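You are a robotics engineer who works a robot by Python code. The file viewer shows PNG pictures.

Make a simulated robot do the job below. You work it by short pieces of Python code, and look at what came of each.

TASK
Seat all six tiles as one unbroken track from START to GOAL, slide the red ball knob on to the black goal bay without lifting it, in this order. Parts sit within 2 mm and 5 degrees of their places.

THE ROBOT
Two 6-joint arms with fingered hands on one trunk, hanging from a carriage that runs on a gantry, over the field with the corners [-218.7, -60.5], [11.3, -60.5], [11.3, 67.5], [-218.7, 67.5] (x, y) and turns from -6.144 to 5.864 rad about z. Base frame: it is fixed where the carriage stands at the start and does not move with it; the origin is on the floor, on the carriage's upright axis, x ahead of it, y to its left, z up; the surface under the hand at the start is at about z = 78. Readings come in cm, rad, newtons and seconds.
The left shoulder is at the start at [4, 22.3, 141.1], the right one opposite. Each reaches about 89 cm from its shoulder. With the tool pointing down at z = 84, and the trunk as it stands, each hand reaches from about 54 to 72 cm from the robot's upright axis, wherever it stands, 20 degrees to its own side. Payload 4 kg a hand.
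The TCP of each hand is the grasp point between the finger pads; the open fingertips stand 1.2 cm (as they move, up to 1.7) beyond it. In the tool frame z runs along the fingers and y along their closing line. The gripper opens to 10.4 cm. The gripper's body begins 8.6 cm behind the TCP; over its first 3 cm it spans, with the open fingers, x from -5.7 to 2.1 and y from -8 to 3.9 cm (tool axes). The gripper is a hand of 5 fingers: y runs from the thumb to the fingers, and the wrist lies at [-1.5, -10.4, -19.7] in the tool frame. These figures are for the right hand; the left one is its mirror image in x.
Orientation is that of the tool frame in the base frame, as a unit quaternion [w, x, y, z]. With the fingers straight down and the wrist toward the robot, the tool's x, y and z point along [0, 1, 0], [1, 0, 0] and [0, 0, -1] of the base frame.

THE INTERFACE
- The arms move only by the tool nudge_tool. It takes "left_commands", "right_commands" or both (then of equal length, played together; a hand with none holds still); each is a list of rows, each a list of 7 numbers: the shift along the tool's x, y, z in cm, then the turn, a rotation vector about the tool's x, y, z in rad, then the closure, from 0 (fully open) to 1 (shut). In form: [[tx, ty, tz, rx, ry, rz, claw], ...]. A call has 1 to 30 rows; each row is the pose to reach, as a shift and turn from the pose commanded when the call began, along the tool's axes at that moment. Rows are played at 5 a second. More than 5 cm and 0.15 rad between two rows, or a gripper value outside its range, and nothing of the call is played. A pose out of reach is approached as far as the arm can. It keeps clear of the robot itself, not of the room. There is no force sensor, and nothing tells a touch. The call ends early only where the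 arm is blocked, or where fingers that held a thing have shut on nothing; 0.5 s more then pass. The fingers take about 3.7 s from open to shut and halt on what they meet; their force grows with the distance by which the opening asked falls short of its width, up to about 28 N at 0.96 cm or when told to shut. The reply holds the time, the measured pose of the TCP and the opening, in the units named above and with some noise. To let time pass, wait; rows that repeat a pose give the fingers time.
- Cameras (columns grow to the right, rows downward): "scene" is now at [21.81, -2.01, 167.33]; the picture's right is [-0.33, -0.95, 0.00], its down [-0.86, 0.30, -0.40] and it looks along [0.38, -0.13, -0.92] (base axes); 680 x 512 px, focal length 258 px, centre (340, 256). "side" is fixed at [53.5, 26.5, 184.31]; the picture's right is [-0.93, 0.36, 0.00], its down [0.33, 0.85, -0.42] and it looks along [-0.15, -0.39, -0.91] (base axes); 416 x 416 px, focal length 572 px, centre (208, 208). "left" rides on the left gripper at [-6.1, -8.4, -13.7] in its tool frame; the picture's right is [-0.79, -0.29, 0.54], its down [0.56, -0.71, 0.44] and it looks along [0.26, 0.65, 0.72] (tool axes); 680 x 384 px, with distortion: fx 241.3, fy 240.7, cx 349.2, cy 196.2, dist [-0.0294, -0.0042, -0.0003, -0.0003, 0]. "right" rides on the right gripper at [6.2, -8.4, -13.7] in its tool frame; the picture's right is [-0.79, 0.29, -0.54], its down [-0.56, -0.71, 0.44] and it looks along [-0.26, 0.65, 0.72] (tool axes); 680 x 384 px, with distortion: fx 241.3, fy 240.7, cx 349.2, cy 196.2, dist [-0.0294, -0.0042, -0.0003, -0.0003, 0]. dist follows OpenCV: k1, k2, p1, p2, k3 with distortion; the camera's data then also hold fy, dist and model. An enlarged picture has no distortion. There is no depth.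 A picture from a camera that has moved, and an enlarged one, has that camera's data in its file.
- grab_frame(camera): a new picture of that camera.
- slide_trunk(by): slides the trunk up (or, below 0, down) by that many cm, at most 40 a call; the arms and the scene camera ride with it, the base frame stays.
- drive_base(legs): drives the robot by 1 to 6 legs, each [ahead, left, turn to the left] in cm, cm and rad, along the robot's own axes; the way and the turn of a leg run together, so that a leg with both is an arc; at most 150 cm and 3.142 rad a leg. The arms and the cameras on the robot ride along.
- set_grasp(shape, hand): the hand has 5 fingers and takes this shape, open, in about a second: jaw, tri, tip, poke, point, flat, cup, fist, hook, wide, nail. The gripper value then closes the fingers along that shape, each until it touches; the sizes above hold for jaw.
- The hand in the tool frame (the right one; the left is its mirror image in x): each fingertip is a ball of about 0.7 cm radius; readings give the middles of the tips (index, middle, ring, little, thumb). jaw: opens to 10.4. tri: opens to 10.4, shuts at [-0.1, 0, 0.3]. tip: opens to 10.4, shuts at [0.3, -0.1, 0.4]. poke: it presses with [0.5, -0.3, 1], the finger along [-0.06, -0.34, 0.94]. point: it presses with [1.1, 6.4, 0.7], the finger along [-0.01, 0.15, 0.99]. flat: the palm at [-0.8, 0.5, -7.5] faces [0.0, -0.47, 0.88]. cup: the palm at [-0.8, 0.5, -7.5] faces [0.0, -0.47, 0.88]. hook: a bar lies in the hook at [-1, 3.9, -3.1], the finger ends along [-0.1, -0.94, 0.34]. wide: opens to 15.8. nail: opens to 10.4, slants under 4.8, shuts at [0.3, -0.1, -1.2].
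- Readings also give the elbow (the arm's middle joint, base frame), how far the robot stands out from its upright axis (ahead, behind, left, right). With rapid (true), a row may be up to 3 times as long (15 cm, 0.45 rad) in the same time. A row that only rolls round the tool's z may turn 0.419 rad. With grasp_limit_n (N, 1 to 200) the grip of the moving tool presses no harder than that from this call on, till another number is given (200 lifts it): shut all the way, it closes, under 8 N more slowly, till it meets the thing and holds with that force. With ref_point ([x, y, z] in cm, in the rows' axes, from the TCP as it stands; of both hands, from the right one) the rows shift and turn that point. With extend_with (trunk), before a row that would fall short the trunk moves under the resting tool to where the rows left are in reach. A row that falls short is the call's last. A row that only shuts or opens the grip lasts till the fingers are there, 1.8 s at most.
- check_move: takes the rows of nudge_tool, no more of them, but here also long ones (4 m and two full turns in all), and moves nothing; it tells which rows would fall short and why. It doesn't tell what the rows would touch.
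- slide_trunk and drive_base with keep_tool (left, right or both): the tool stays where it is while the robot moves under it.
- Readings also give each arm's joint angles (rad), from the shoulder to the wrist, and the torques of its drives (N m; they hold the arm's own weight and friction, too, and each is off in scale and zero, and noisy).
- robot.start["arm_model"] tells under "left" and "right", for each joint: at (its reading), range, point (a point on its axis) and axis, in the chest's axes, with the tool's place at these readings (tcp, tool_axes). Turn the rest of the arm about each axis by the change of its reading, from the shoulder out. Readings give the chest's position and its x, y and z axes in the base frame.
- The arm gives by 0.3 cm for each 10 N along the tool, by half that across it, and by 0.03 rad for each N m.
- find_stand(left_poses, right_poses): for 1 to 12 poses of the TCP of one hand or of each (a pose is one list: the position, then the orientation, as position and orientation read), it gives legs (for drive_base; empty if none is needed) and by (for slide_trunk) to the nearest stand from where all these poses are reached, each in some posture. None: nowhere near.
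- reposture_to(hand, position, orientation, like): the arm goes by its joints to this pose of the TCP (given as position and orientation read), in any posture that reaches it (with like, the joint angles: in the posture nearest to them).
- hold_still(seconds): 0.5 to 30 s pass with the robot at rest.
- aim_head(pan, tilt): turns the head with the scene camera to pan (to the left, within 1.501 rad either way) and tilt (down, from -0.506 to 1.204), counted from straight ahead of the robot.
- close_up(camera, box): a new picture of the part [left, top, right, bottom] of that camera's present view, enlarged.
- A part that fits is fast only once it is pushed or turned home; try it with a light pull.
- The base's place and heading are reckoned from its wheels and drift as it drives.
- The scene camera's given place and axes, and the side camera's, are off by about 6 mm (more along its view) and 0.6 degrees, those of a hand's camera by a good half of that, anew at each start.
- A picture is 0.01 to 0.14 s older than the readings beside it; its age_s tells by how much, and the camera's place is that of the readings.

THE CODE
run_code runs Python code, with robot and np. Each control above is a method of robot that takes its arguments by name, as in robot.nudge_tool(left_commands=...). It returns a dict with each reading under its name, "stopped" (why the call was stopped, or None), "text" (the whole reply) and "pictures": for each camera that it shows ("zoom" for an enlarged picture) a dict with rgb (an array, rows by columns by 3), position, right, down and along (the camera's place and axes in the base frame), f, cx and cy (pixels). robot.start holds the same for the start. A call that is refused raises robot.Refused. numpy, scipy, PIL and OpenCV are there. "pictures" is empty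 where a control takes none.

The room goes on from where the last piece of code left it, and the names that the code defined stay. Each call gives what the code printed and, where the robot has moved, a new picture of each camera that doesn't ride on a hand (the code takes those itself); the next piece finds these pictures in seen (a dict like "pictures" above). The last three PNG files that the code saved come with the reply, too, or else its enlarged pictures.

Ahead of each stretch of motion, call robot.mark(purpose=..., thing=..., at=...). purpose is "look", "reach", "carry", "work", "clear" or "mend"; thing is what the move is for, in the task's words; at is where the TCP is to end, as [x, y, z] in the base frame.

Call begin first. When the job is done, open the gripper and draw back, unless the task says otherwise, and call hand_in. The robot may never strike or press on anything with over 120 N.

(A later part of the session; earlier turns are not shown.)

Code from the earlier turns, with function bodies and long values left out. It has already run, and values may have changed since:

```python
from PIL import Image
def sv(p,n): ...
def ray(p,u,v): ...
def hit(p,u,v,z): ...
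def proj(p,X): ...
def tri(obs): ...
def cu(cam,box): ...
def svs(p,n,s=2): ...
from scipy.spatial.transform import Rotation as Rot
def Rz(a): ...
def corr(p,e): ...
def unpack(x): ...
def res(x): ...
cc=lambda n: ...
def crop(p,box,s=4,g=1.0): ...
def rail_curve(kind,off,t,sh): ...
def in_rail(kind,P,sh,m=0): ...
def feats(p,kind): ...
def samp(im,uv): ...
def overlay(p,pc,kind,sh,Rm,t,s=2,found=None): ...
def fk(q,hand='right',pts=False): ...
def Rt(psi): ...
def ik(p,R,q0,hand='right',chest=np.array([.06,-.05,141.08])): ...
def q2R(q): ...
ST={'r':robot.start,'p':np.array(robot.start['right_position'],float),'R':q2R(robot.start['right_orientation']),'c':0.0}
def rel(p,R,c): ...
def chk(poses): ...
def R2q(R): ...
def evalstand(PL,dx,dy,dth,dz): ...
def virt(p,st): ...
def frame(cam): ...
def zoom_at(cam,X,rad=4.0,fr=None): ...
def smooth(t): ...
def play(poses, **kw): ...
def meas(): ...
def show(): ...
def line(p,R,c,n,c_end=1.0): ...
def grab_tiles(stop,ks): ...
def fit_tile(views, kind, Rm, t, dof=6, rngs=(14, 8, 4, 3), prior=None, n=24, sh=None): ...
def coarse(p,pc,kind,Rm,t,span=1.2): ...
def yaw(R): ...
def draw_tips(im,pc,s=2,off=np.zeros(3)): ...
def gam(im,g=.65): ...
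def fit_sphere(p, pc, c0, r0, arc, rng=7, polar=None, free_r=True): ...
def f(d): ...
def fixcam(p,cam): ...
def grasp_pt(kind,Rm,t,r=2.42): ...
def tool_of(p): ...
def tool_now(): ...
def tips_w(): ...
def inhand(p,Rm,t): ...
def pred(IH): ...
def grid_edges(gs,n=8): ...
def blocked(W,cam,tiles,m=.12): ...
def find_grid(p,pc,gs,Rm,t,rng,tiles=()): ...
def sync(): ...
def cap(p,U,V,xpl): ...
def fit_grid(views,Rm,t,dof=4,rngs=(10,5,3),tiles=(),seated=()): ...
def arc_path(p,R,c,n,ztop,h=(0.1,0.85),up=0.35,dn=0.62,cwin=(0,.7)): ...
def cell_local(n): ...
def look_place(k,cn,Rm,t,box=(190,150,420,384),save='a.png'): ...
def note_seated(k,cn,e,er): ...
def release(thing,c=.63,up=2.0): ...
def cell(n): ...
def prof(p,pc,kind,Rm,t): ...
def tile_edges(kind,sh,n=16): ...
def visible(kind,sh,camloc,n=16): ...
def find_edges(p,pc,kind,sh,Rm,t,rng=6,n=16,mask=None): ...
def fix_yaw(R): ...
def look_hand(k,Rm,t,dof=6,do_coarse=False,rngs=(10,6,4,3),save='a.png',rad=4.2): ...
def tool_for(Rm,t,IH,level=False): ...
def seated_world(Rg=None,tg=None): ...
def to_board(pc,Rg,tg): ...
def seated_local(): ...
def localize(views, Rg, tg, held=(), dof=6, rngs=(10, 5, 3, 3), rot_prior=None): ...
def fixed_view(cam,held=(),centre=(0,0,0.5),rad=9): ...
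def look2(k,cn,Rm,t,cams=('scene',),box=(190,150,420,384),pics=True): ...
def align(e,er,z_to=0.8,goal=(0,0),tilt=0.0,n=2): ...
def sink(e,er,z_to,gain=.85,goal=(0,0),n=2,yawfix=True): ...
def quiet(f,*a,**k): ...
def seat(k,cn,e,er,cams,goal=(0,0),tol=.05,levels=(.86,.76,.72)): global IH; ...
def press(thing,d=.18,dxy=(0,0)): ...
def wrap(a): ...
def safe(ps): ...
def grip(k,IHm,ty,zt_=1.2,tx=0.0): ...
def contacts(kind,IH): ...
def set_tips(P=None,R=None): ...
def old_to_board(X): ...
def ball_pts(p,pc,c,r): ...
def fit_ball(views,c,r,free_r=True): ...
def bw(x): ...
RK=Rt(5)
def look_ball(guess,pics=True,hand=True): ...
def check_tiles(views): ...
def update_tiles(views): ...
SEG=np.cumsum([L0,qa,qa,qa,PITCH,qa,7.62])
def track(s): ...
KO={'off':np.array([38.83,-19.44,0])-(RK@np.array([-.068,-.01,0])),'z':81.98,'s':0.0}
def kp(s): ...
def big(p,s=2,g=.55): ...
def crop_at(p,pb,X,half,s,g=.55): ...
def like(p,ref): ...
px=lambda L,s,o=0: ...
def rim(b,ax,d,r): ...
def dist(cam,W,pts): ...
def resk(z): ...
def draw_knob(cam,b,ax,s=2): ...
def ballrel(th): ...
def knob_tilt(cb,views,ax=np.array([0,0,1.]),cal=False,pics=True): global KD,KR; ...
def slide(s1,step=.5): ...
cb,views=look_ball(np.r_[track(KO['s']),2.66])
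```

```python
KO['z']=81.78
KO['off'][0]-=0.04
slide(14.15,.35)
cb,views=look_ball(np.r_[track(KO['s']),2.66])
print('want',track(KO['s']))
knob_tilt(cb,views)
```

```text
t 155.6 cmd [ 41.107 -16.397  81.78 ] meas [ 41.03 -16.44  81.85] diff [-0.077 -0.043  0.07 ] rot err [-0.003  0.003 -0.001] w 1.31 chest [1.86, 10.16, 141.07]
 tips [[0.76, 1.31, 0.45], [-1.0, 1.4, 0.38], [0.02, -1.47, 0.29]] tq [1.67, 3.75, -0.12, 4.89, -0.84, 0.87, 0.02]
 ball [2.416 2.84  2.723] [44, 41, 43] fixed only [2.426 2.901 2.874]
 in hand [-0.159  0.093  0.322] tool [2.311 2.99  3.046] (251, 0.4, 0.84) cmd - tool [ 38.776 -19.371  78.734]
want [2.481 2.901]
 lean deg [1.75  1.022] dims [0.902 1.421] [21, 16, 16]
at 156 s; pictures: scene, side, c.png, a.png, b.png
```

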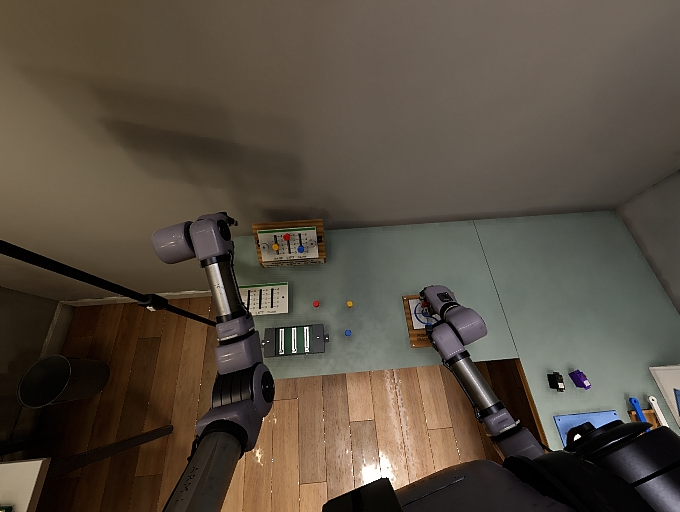

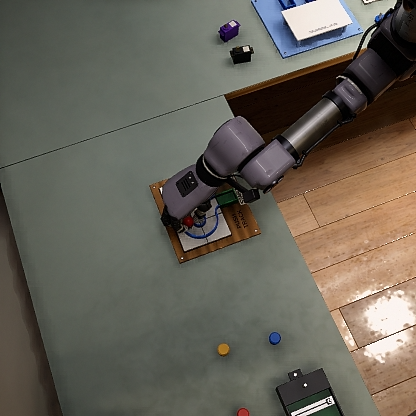

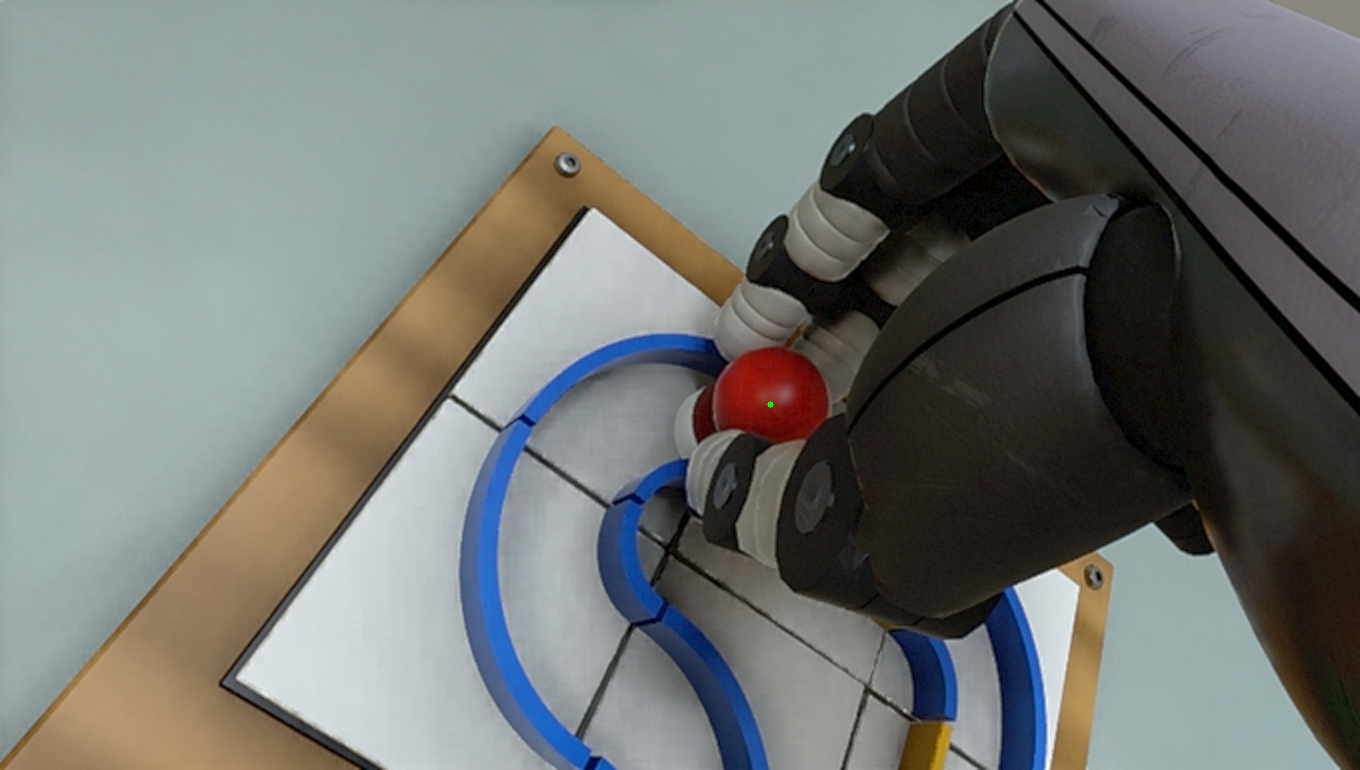

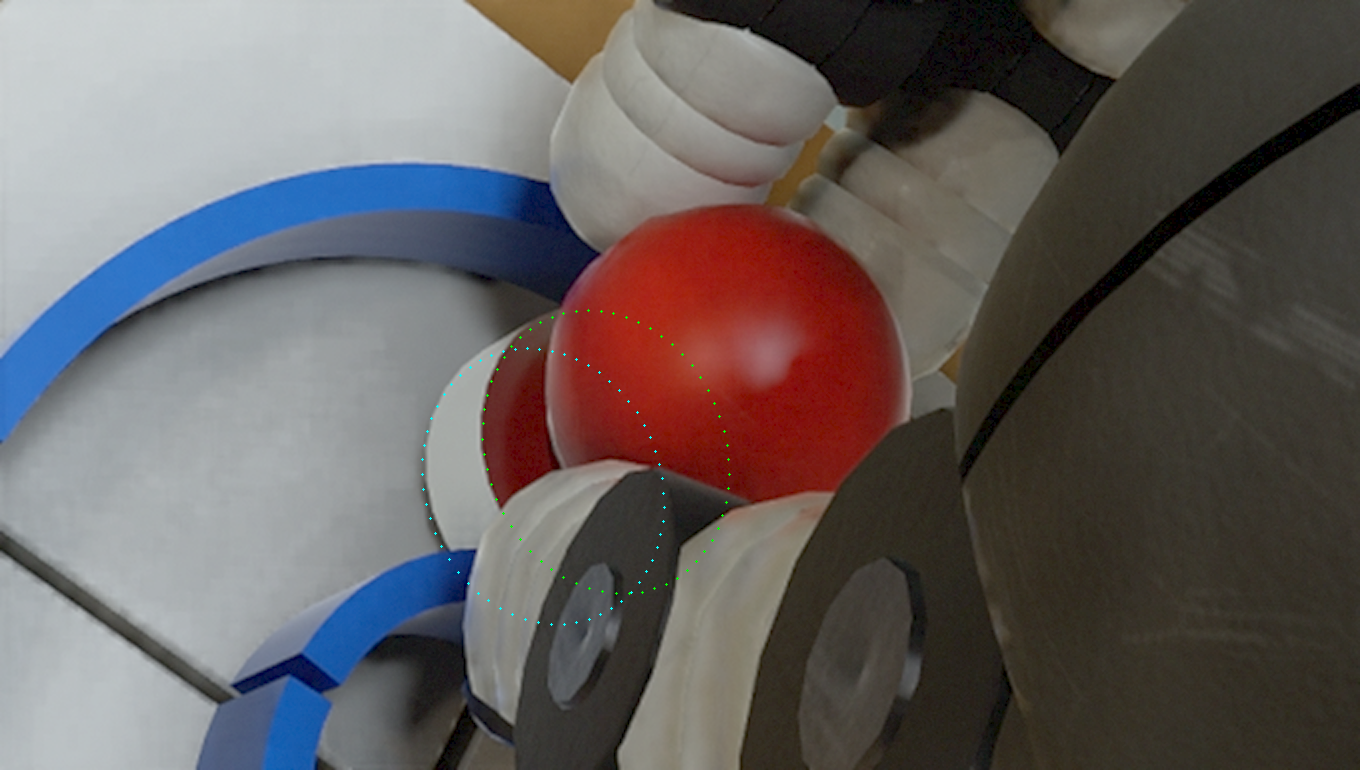

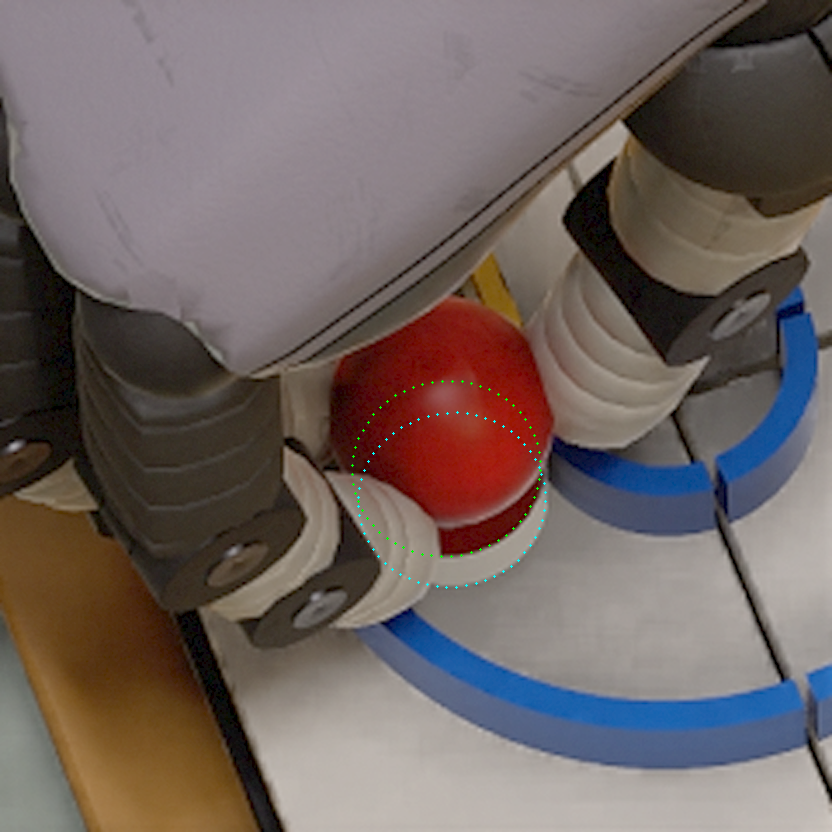

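```python
KO['z']=81.765
KO['off'][0]+=0.04
slide(19.2,.45)
cb,views=look_ball(np.r_[track(KO['s']),2.66])
print('want',track(KO['s']))
knob_tilt(cb,views)
```

```text
t 158.6 cmd [ 41.143 -21.446  81.765] meas [ 41.1  -21.56  81.81] diff [-0.043 -0.114  0.045] rot err [-0.003  0.003 -0.001] w 1.31 chest [1.86, 10.17, 141.07]
 tips [[0.76, 1.31, 0.45], [-1.0, 1.4, 0.38], [0.02, -1.47, 0.29]] tq [0.97, 5.09, -0.09, 4.48, -1.02, 0.83, -0.03]
 ball [ 2.542 -2.227  2.676] [54, 44, 44] fixed only [ 2.542 -2.268  2.574]
 in hand [-0.162  0.073  0.314] tool [ 2.457 -2.074  2.991] (329, 0.48, 0.79) cmd - tool [ 38.701 -19.355  78.774]
want [ 2.511 -2.148]
 lean deg [1.182 0.416] dims [0.902 1.421] [24, 19, 17]
at 159 s; pictures: scene, side, c.png, a.png, b.png
```

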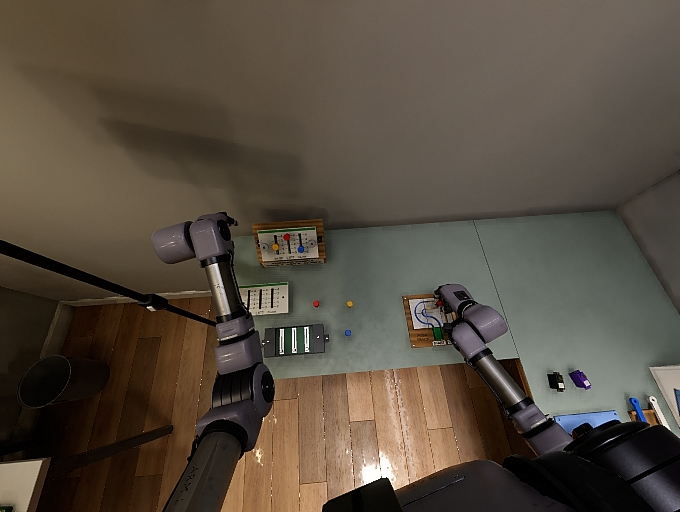

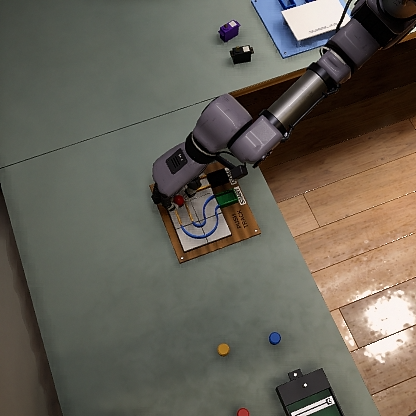

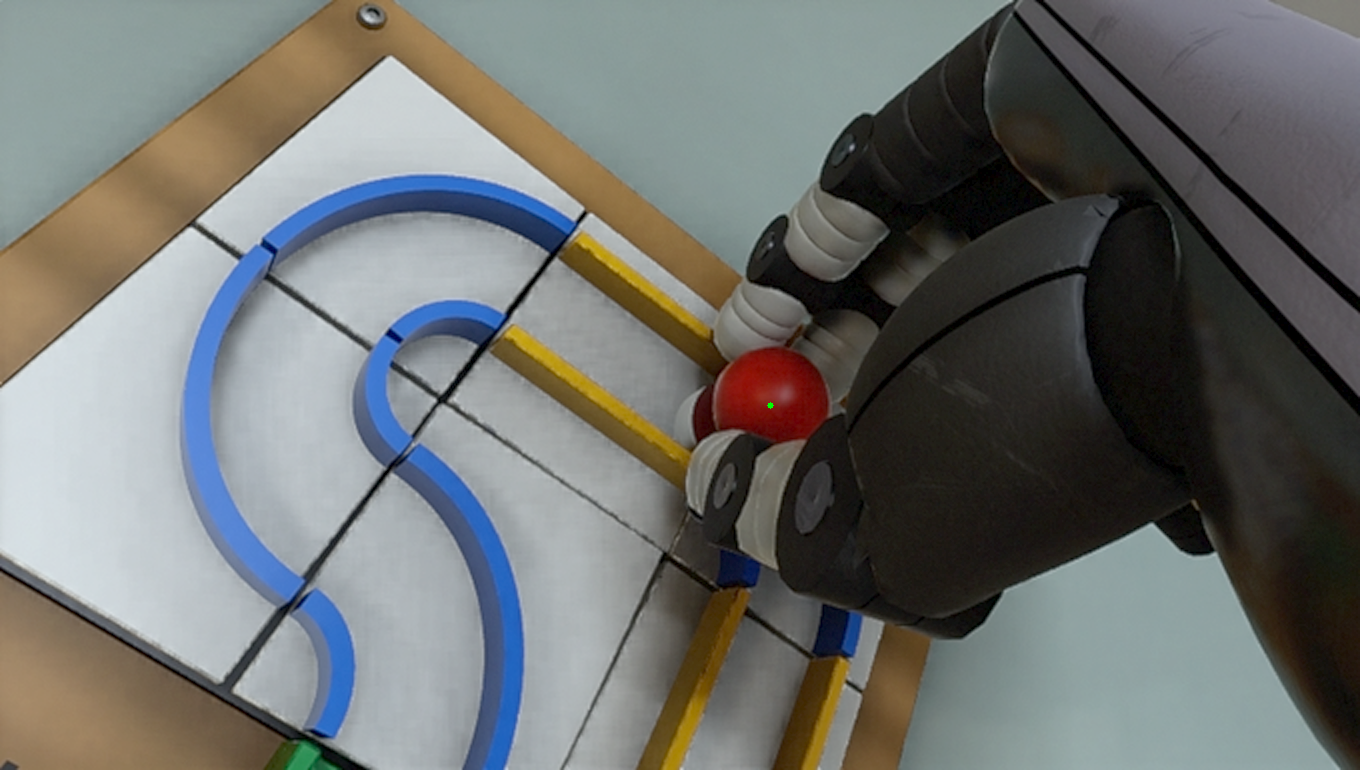

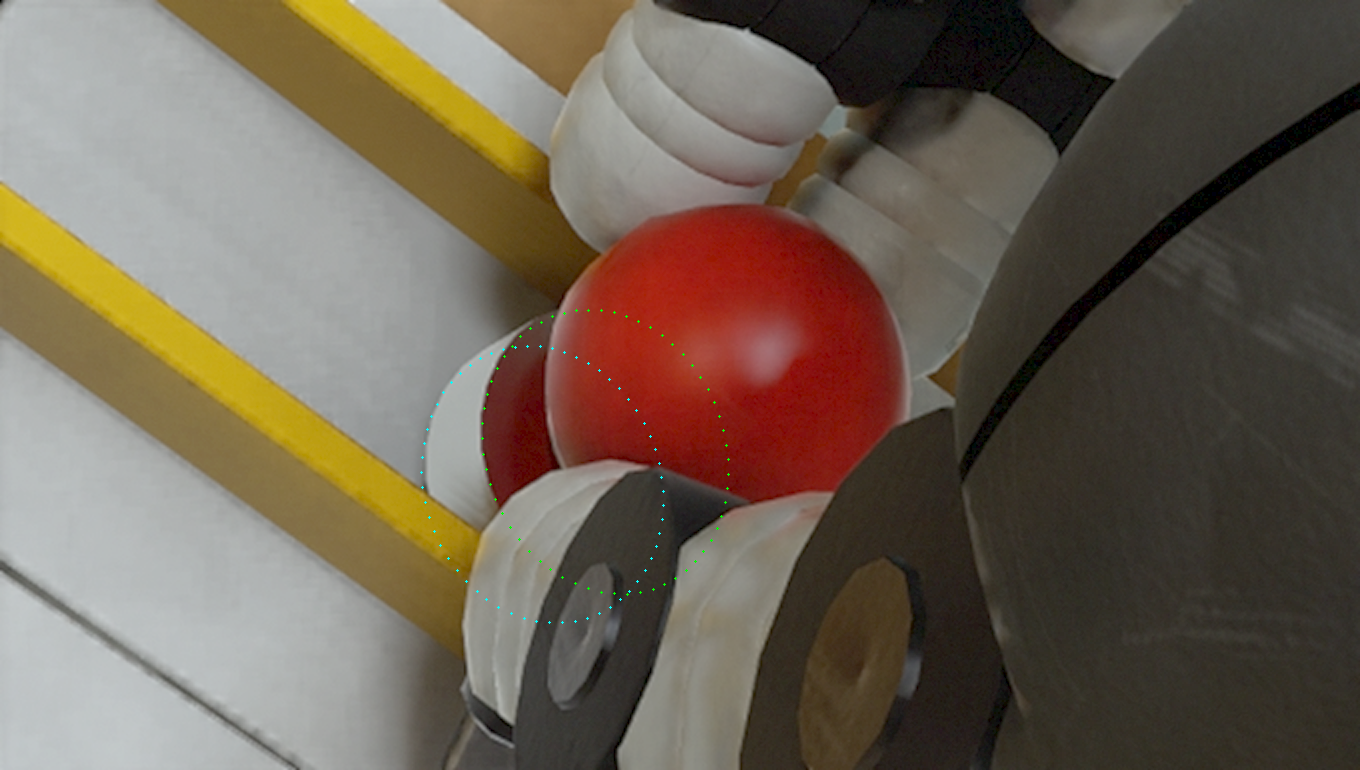

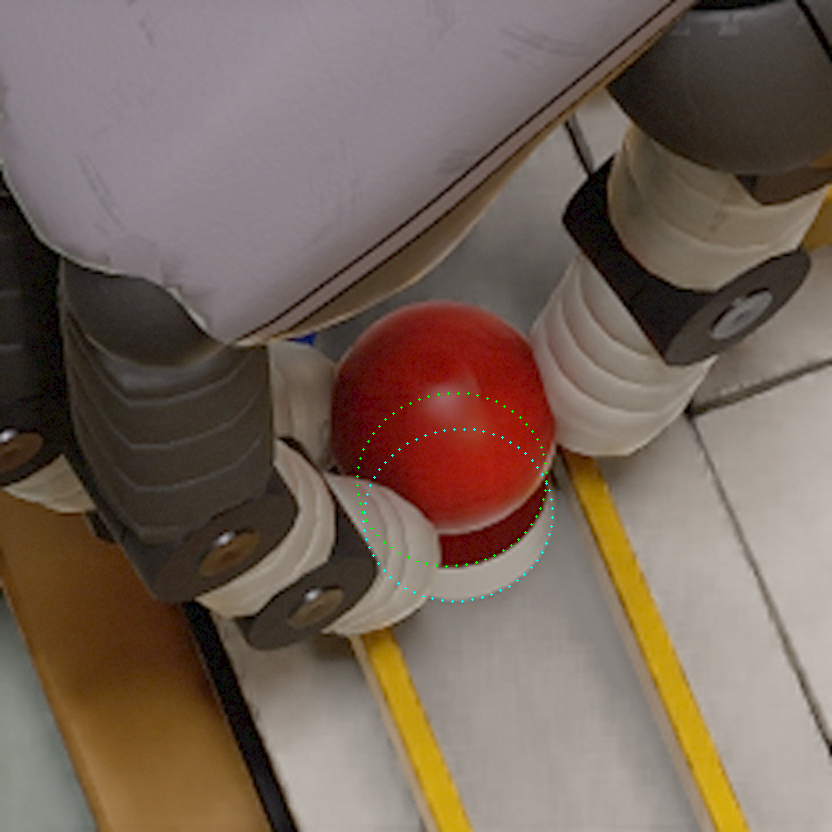

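```python
KO['off'][1]+=0.03
slide(28.2,.45)
cb,views=look_ball(np.r_[track(KO['s']),2.66])
print('want',track(KO['s']))
knob_tilt(cb,views)
```

```text
t 163.3 cmd [ 33.92  -24.241  81.765] meas [ 33.78 -24.22  81.71] diff [-0.14   0.021 -0.055] rot err [-0.004  0.001 -0.001] w 1.31 chest [1.86, 10.17, 141.07]
 tips [[0.76, 1.31, 0.45], [-1.0, 1.4, 0.38], [0.02, -1.47, 0.29]] tq [-2.37, 4.81, -0.13, 4.2, -0.91, 0.83, 0.05]
 ball [-4.723 -5.067  2.658] [43, 40, 41] fixed only [-4.724 -5.051  2.678]
 in hand [-0.16   0.102  0.348] tool [-4.838 -4.918  3.007] (271, 0.36, 0.83) cmd - tool [ 38.792 -19.356  78.758]
want [-4.692 -5.022]
 lean deg [ 4.687 -1.215] dims [0.903 1.422] [27, 20, 18]
at 163 s; pictures: scene, side, c.png, a.png, b.png
```

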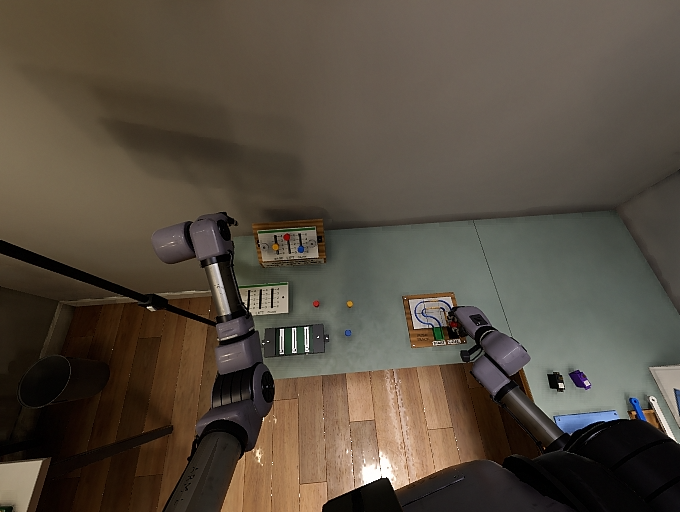

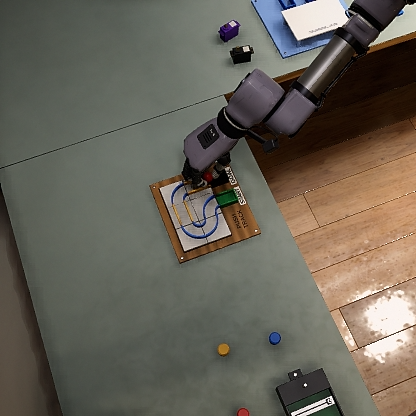

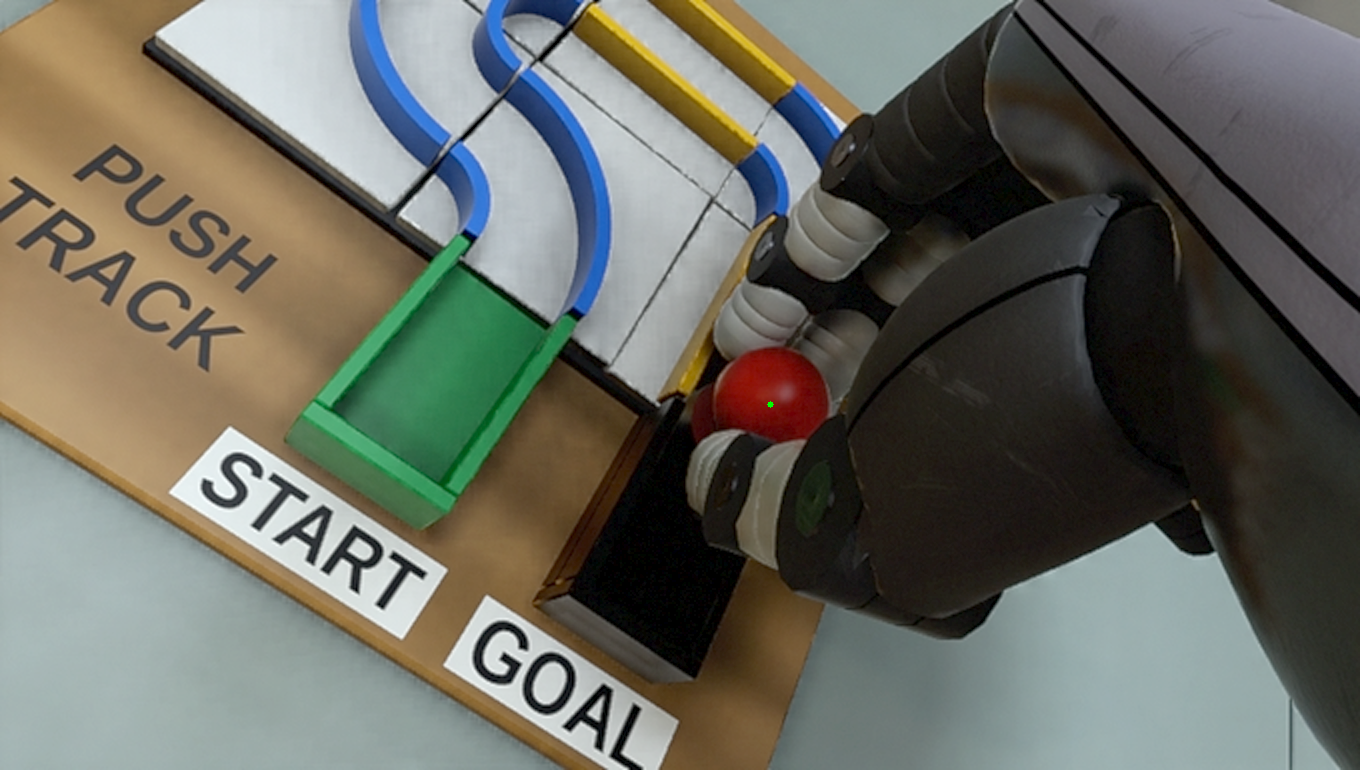

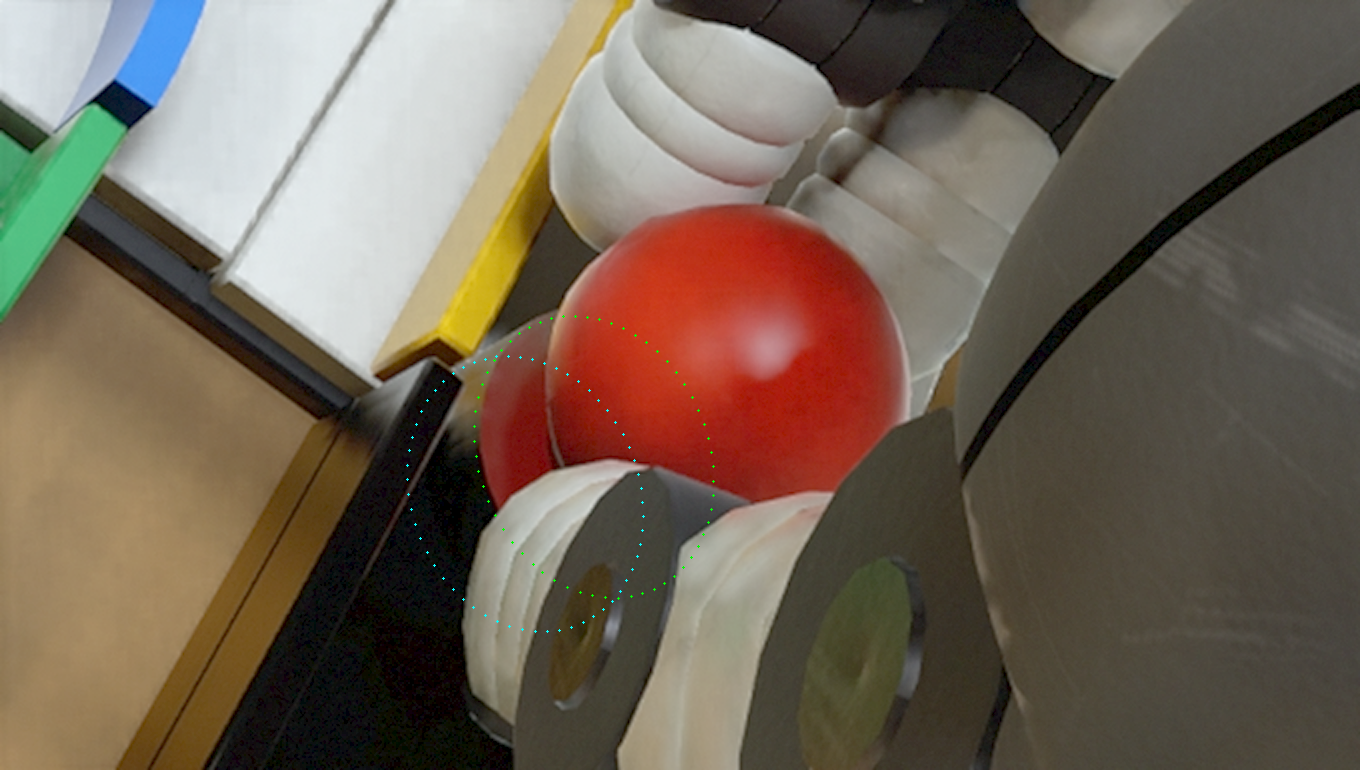

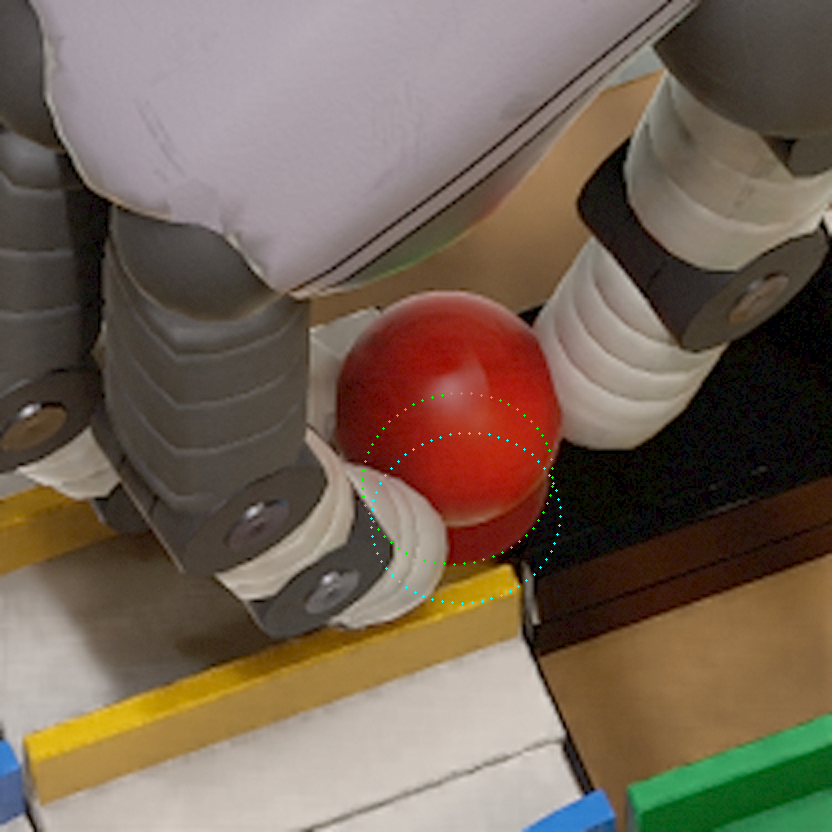

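```python
KO['off'][1]+=0.015
slide(31.09,.42)
cb,views=look_ball(np.r_[track(KO['s']),2.66])
print('want',track(KO['s']))
knob_tilt(cb,views)
```

```text
t 165.1 cmd [ 31.03  -24.206  81.765] meas [ 30.98 -24.28  81.65] diff [-0.05  -0.074 -0.115] rot err [-0.003  0.003 -0.001] w 1.31 chest [1.85, 10.17, 141.07]
 tips [[0.76, 1.31, 0.45], [-1.0, 1.4, 0.38], [0.02, -1.47, 0.29]] tq [-3.53, 4.08, -0.08, 4.03, -0.8, 0.76, 0.02]
 ball [-7.727 -5.007  2.735] [39, 34, 41] fixed only [-7.733 -5.019  2.705]
 in hand [-0.158  0.09   0.326] tool [-7.83  -4.858  3.062] (219, 0.29, 0.87) cmd - tool [ 38.893 -19.402  78.703]
want [-7.582 -5.022]
 lean deg [ 2.911 -2.188] dims [0.903 1.422] [28, 19, 20]
at 165 s; pictures: scene, side, c.png, a.png, b.png
```

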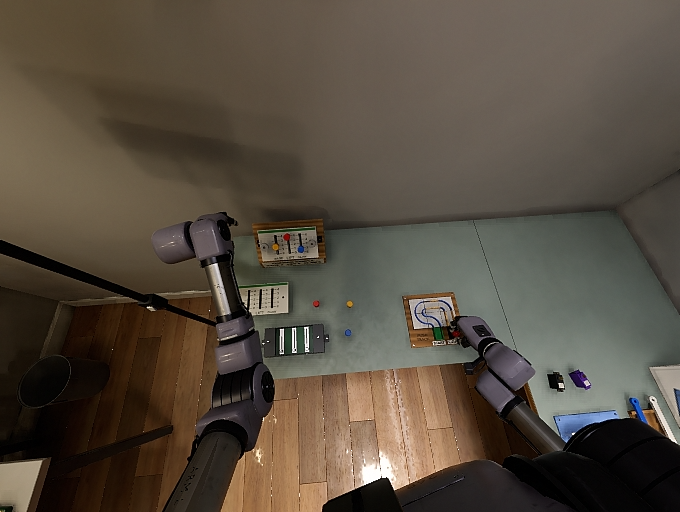

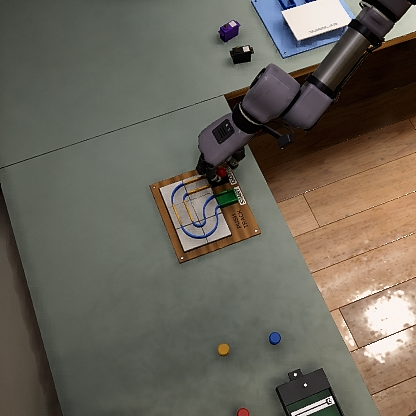

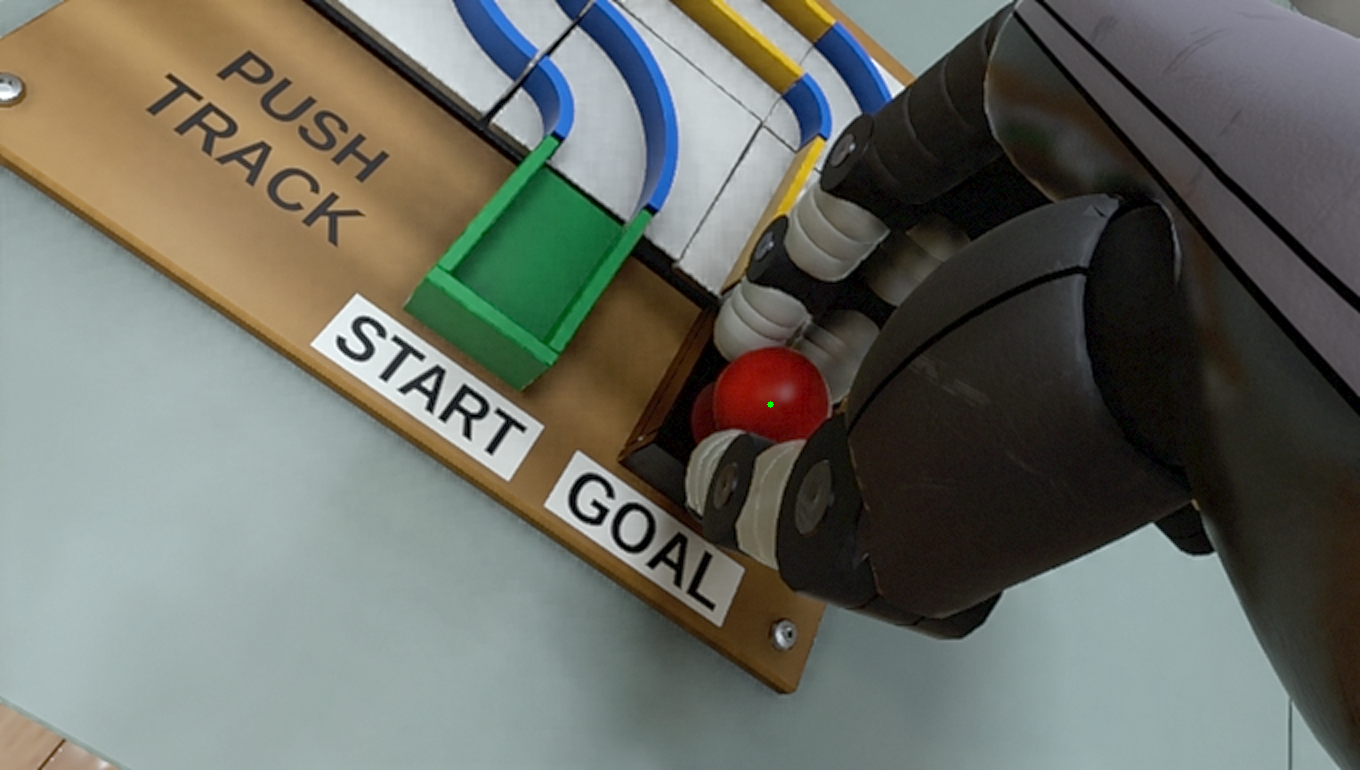

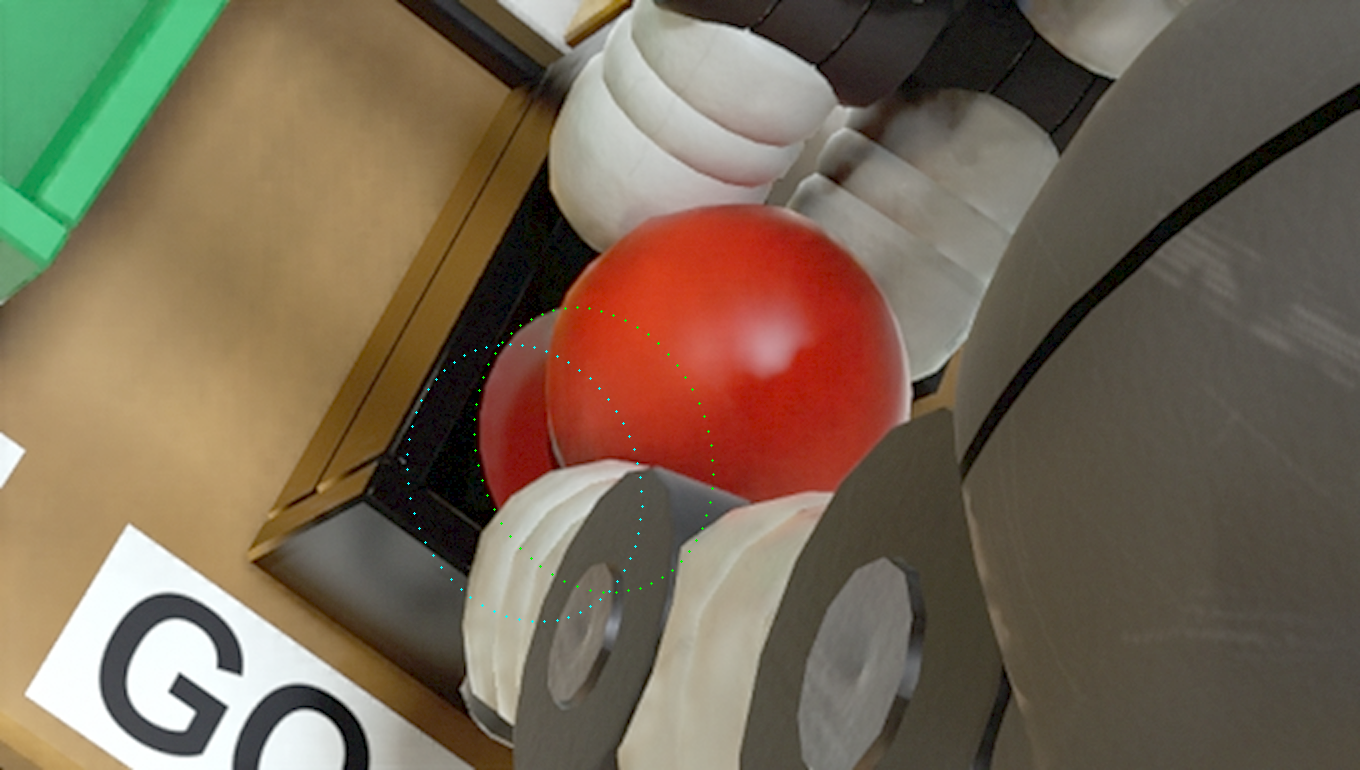

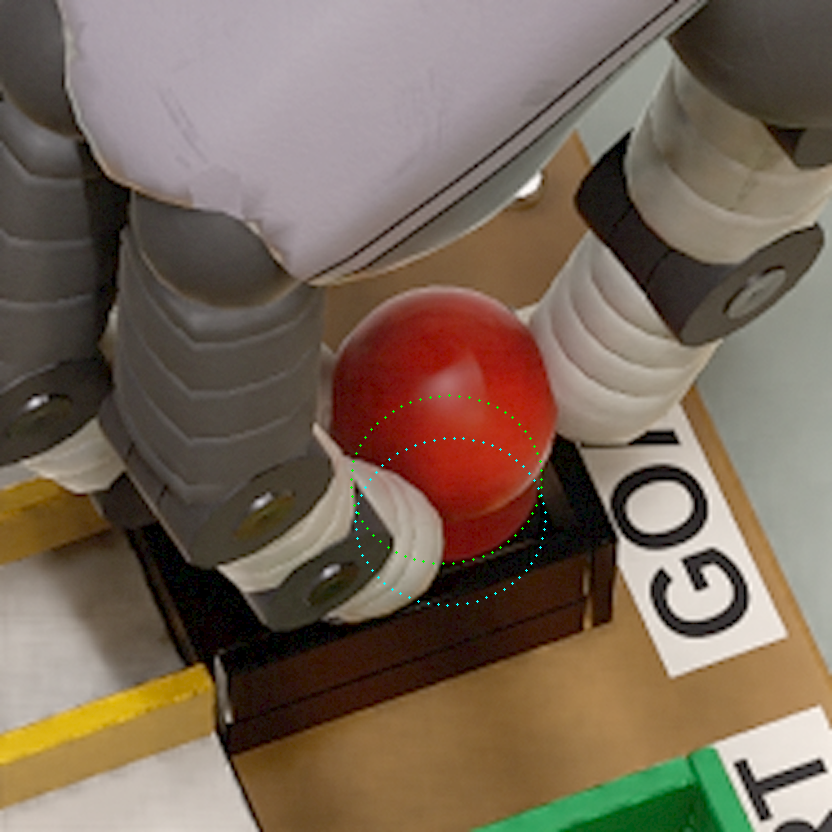

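```python
p0=ST['p'].copy()
pe=np.array([30.,-31.,96.])
robot.mark(purpose='clear',thing='red ball knob',at=[float(v) for v in pe])
ps=[(p0,RK,0.63)]
n=12
for i in range(1,n+1):
    u=i/n; a=u*u*(3-2*u)
    z=p0[2]+(pe[2]-p0[2])*a
    v=np.clip((a-0.22)/0.78,0,1); b=v*v*(3-2*v)*0.5+v*v*0.5
    ps.append((np.r_[p0[:2]+(pe[:2]-p0[:2])*b,z],RK,0.63-0.13*b))
for p,_,c in ps: print(np.round(p,2),round(c,2))
safe(ps)
play(ps);show()
cb,views=look_ball(np.array([-7.73,-5.02,2.66]),hand=False)
print(len(views))
check_tiles(views[:2])
```

```text
[ 31.03 -24.21  81.76] 0.63
[ 31.03 -24.21  82.05] 0.63
[ 31.03 -24.21  82.82] 0.63
[ 31.03 -24.21  83.99] 0.63
[ 31.03 -24.24  85.46] 0.63
[ 30.96 -24.7   87.12] 0.62
[ 30.81 -25.64  88.88] 0.6
[ 30.62 -26.91  90.65] 0.58
[ 30.42 -28.24  92.31] 0.55
[ 30.24 -29.42  93.78] 0.53
[ 30.11 -30.3   94.95] 0.51
[ 30.03 -30.82  95.72] 0.5
[ 30. -31.  96.] 0.5
Traceback (most recent call last):
  File "code88", line 12, in <module>
    safe(ps)
    ~~~~^^^^
  File "code52", line 6, in safe
    assert tx.startswith('every'),tx
           ~~~~~~~~~~~~~^^^^^^^^^
AssertionError: right hand would fall short: row 8, 9, 10, 11, 12, 13 (row 8: joint 1 at its end (1 is at the shoulder); short by 1.1 cm and 0.0 rad; the last pose is in reach with the trunk moved by 10.0 cm; with extend_with the robot looks for a place from which the rows are in reach)
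at 165 s; pictures: scene, side
```

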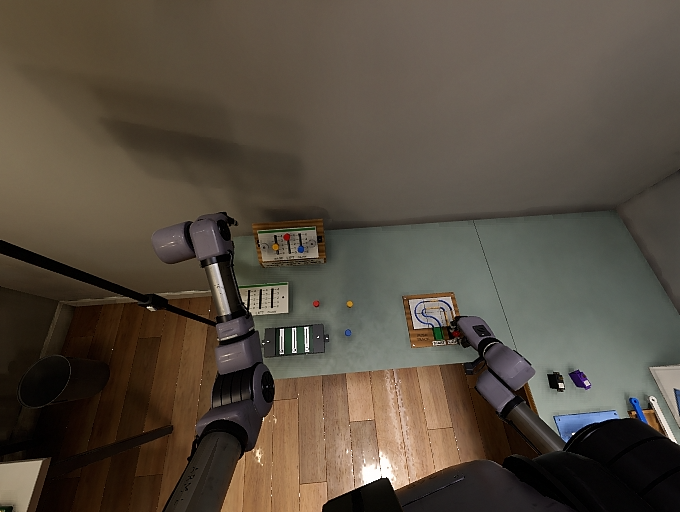

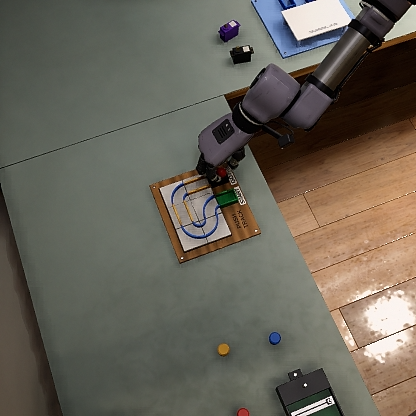

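```python
def back(pe):
    ps=[(p0,RK,0.63)]
    n=12
    for i in range(1,n+1):
        u=i/n; a=u*u*(3-2*u)
        z=p0[2]+(pe[2]-p0[2])*a
        v=np.clip((a-0.2)/0.8,0,1); b=v*v*(3-2*v)*0.6+v*0.4
        ps.append((np.r_[p0[:2]+(pe[:2]-p0[:2])*b,z],RK,0.63-0.33*b))
    return ps
for pe in ([34,-30,95],[36,-32,96],[38,-33,96],[40,-34,97],[42,-34,97]):
    try:
        safe(back(np.array(pe,float))); print(pe,'ok')
    except AssertionError as e: print(pe,str(e)[:150])
```

```text
[34, -30, 95] right hand would fall short: row 9, 10, 11, 12, 13 (row 9: joint 1 at its end (1 is at the shoulder); short by 2.0 cm and 0.0 rad; the last pose is in
[36, -32, 96] right hand would fall short: row 8, 9, 10, 11, 12, 13 (row 8: joint 1 at its end (1 is at the shoulder); short by 0.9 cm and 0.0 rad; the last pose is
[38, -33, 96] right hand would fall short: row 8, 9, 10, 11, 12, 13 (row 8: joint 1 at its end (1 is at the shoulder); short by 0.9 cm and 0.0 rad; the last pose is
[40, -34, 97] right hand would fall short: row 8, 9, 10, 11, 12, 13 (row 8: joint 1 at its end (1 is at the shoulder); short by 1.7 cm and 0.0 rad; the last pose is
[42, -34, 97] right hand would fall short: row 8, 9, 10, 11, 12, 13 (row 8: joint 1 at its end (1 is at the shoulder); short by 1.2 cm and 0.0 rad; the last pose is
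at 165 s; pictures: scene, side
```

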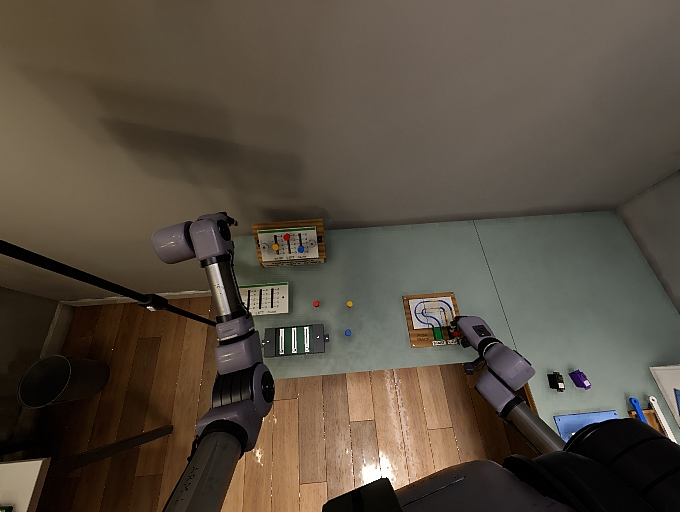

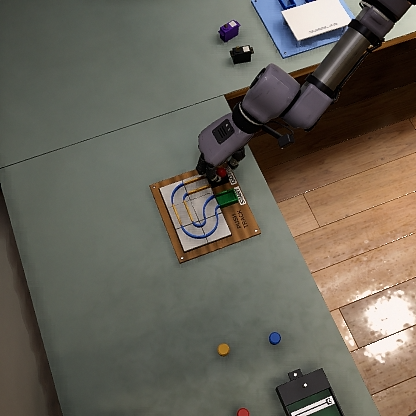

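```python
def back(pe,Re=RK):
    ps=[(p0,RK,0.63)]
    n=13
    rv=Rot.from_matrix(Re@RK.T).as_rotvec()
    a0=2.8/(pe[2]-p0[2])
    for i in range(1,n+1):
        u=i/n; a=u*u*(3-2*u)
        z=p0[2]+(pe[2]-p0[2])*a
        v=np.clip((a-a0)/(1-a0),0,1); b=v*v*(3-2*v)*0.4+v*0.6
        ps.append((np.r_[p0[:2]+(pe[:2]-p0[:2])*b,z],Rot.from_rotvec(rv*b).as_matrix()@RK,0.63-0.33*b))
    return ps
Ry=lambda d:Rot.from_rotvec([0,np.radians(d),0]).as_matrix()
for pe,Re,nm in (([42,-32,93],RK,'0'),([36,-32,95],Ry(-20)@RK,'p-20'),([34,-32,95],Rt(-25),'y-25'),([34,-32,95],Rt(30),'y30'),([36,-33,96],Rot.from_rotvec([0,0,-.45]).as_matrix()@Ry(-20)@RK,'both'),([31,-26,95],RK,'up')):
    try:
        safe(back(np.array(pe,float),Re)); print(pe,nm,'ok')
    except AssertionError as e: print(pe,nm,str(e)[:150])
```

```text
[42, -32, 93] 0 right hand would fall short: row 11, 12, 13, 14 (row 11: joint 1 at its end (1 is at the shoulder); short by 0.7 cm and 0.0 rad; the last pose is in r
[36, -32, 95] p-20 right hand would fall short: row 9, 10, 11, 12, 13, 14 (row 9: joint 1 at its end (1 is at the shoulder); short by 0.9 cm and 0.017 rad; the last pose
[34, -32, 95] y-25 right hand would fall short: row 10, 11, 12, 13, 14 (row 10: joint 1 at its end (1 is at the shoulder); short by 0.9 cm and 0.035 rad; the last pose i
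[34, -32, 95] y30 right hand would fall short: row 8, 9, 10, 11, 12, 13, 14 (row 8: joint 1 at its end (1 is at the shoulder); short by 0.7 cm and 0.017 rad; the last p
[36, -33, 96] both right hand would fall short: row 11, 12, 13, 14 (row 11: joint 1 at its end (1 is at the shoulder); short by 0.6 cm and 0.017 rad; the last pose is in
[31, -26, 95] up right hand would fall short: row 10, 11, 12, 13, 14 (row 10: joint 1 at its end (1 is at the shoulder); short by 1.3 cm and 0.0 rad; the last pose is
at 165 s; pictures: scene, side
```

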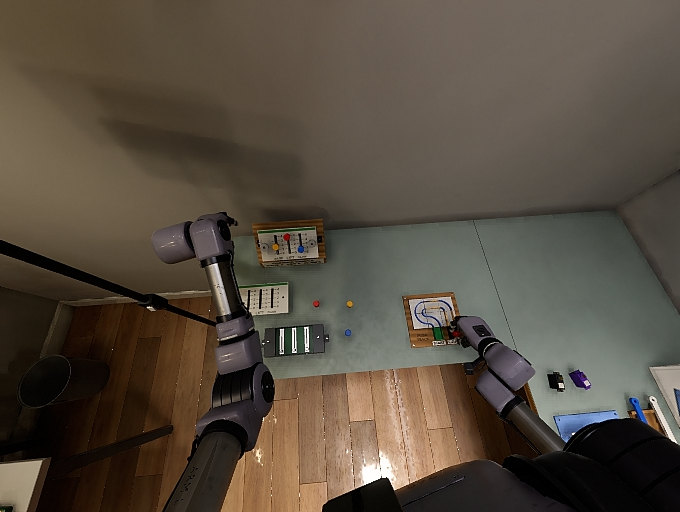

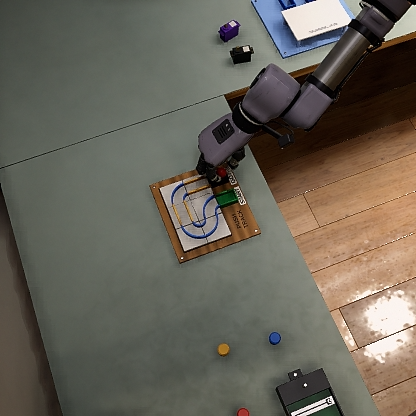

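```python
robot.mark(purpose='clear',thing='red ball knob',at=[float(p0[0]),float(p0[1]),float(p0[2]+12)])
play([(p0,RK,0.6)]);show()
assert ST['r']['right_width']>3.3
r=robot.slide_trunk(by=12)
print(r['stopped'],r['right_position'],r['left_position'])
ST['p']=ST['p']+np.array([0,0,12.]);ST['r']=r
cb,views=look_ball(np.array([-7.73,-5.02,2.66]),hand=False)
check_tiles(views[:2])
Image.fromarray(robot.grab_frame(camera='right')['pictures']['right']['rgb']).resize((1360,768)).save('c.png')
```

```text
t 166.7 cmd [ 31.03  -24.206  81.765] meas [ 31.   -24.29  81.66] diff [-0.03  -0.084 -0.105] rot err [-0.003  0.003 -0.001] w 4.13 chest [1.86, 10.17, 141.07]
 tips [[0.73, 2.81, 0.36], [-1.06, 2.83, 0.42], [0.0, -2.84, 0.34]] tq [-3.51, 4.45, -0.01, 3.79, -0.76, 0.67, -0.02]
None [30.92, -24.22, 93.84] [59.42, 42.26, 113.55]
 ball [-7.695 -5.017  2.654] [60, 60] fixed only [-7.695 -5.017  2.654]
FL E [-0.001  0.005  0.38 ] [ 0.266 -0.31   0.029] (268, 0.18, 1.0) [130, 138]
NR F [ 0.022 -0.006  0.353] [0.077 0.286 0.221] (351, 0.26, 1.0) [177, 174]
FM B [ 0.008 -0.01   0.426] [ 1.028 -0.091  0.327] (311, 0.24, 0.94) [160, 151]
FR A [0.022 0.025 0.355] [ 0.589 -0.551  0.231] (282, 0.16, 0.99) [145, 137]
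NM D [ 0.039 -0.022  0.371] [0.69  0.096 1.059] (277, 0.17, 0.99) [140, 137]
NL C [-0.     0.003  0.366] [ 0.335  0.48  -0.095] (274, 0.2, 0.99) [137, 137]
at 169 s; pictures: scene, side, a.png, b.png, c.png
```

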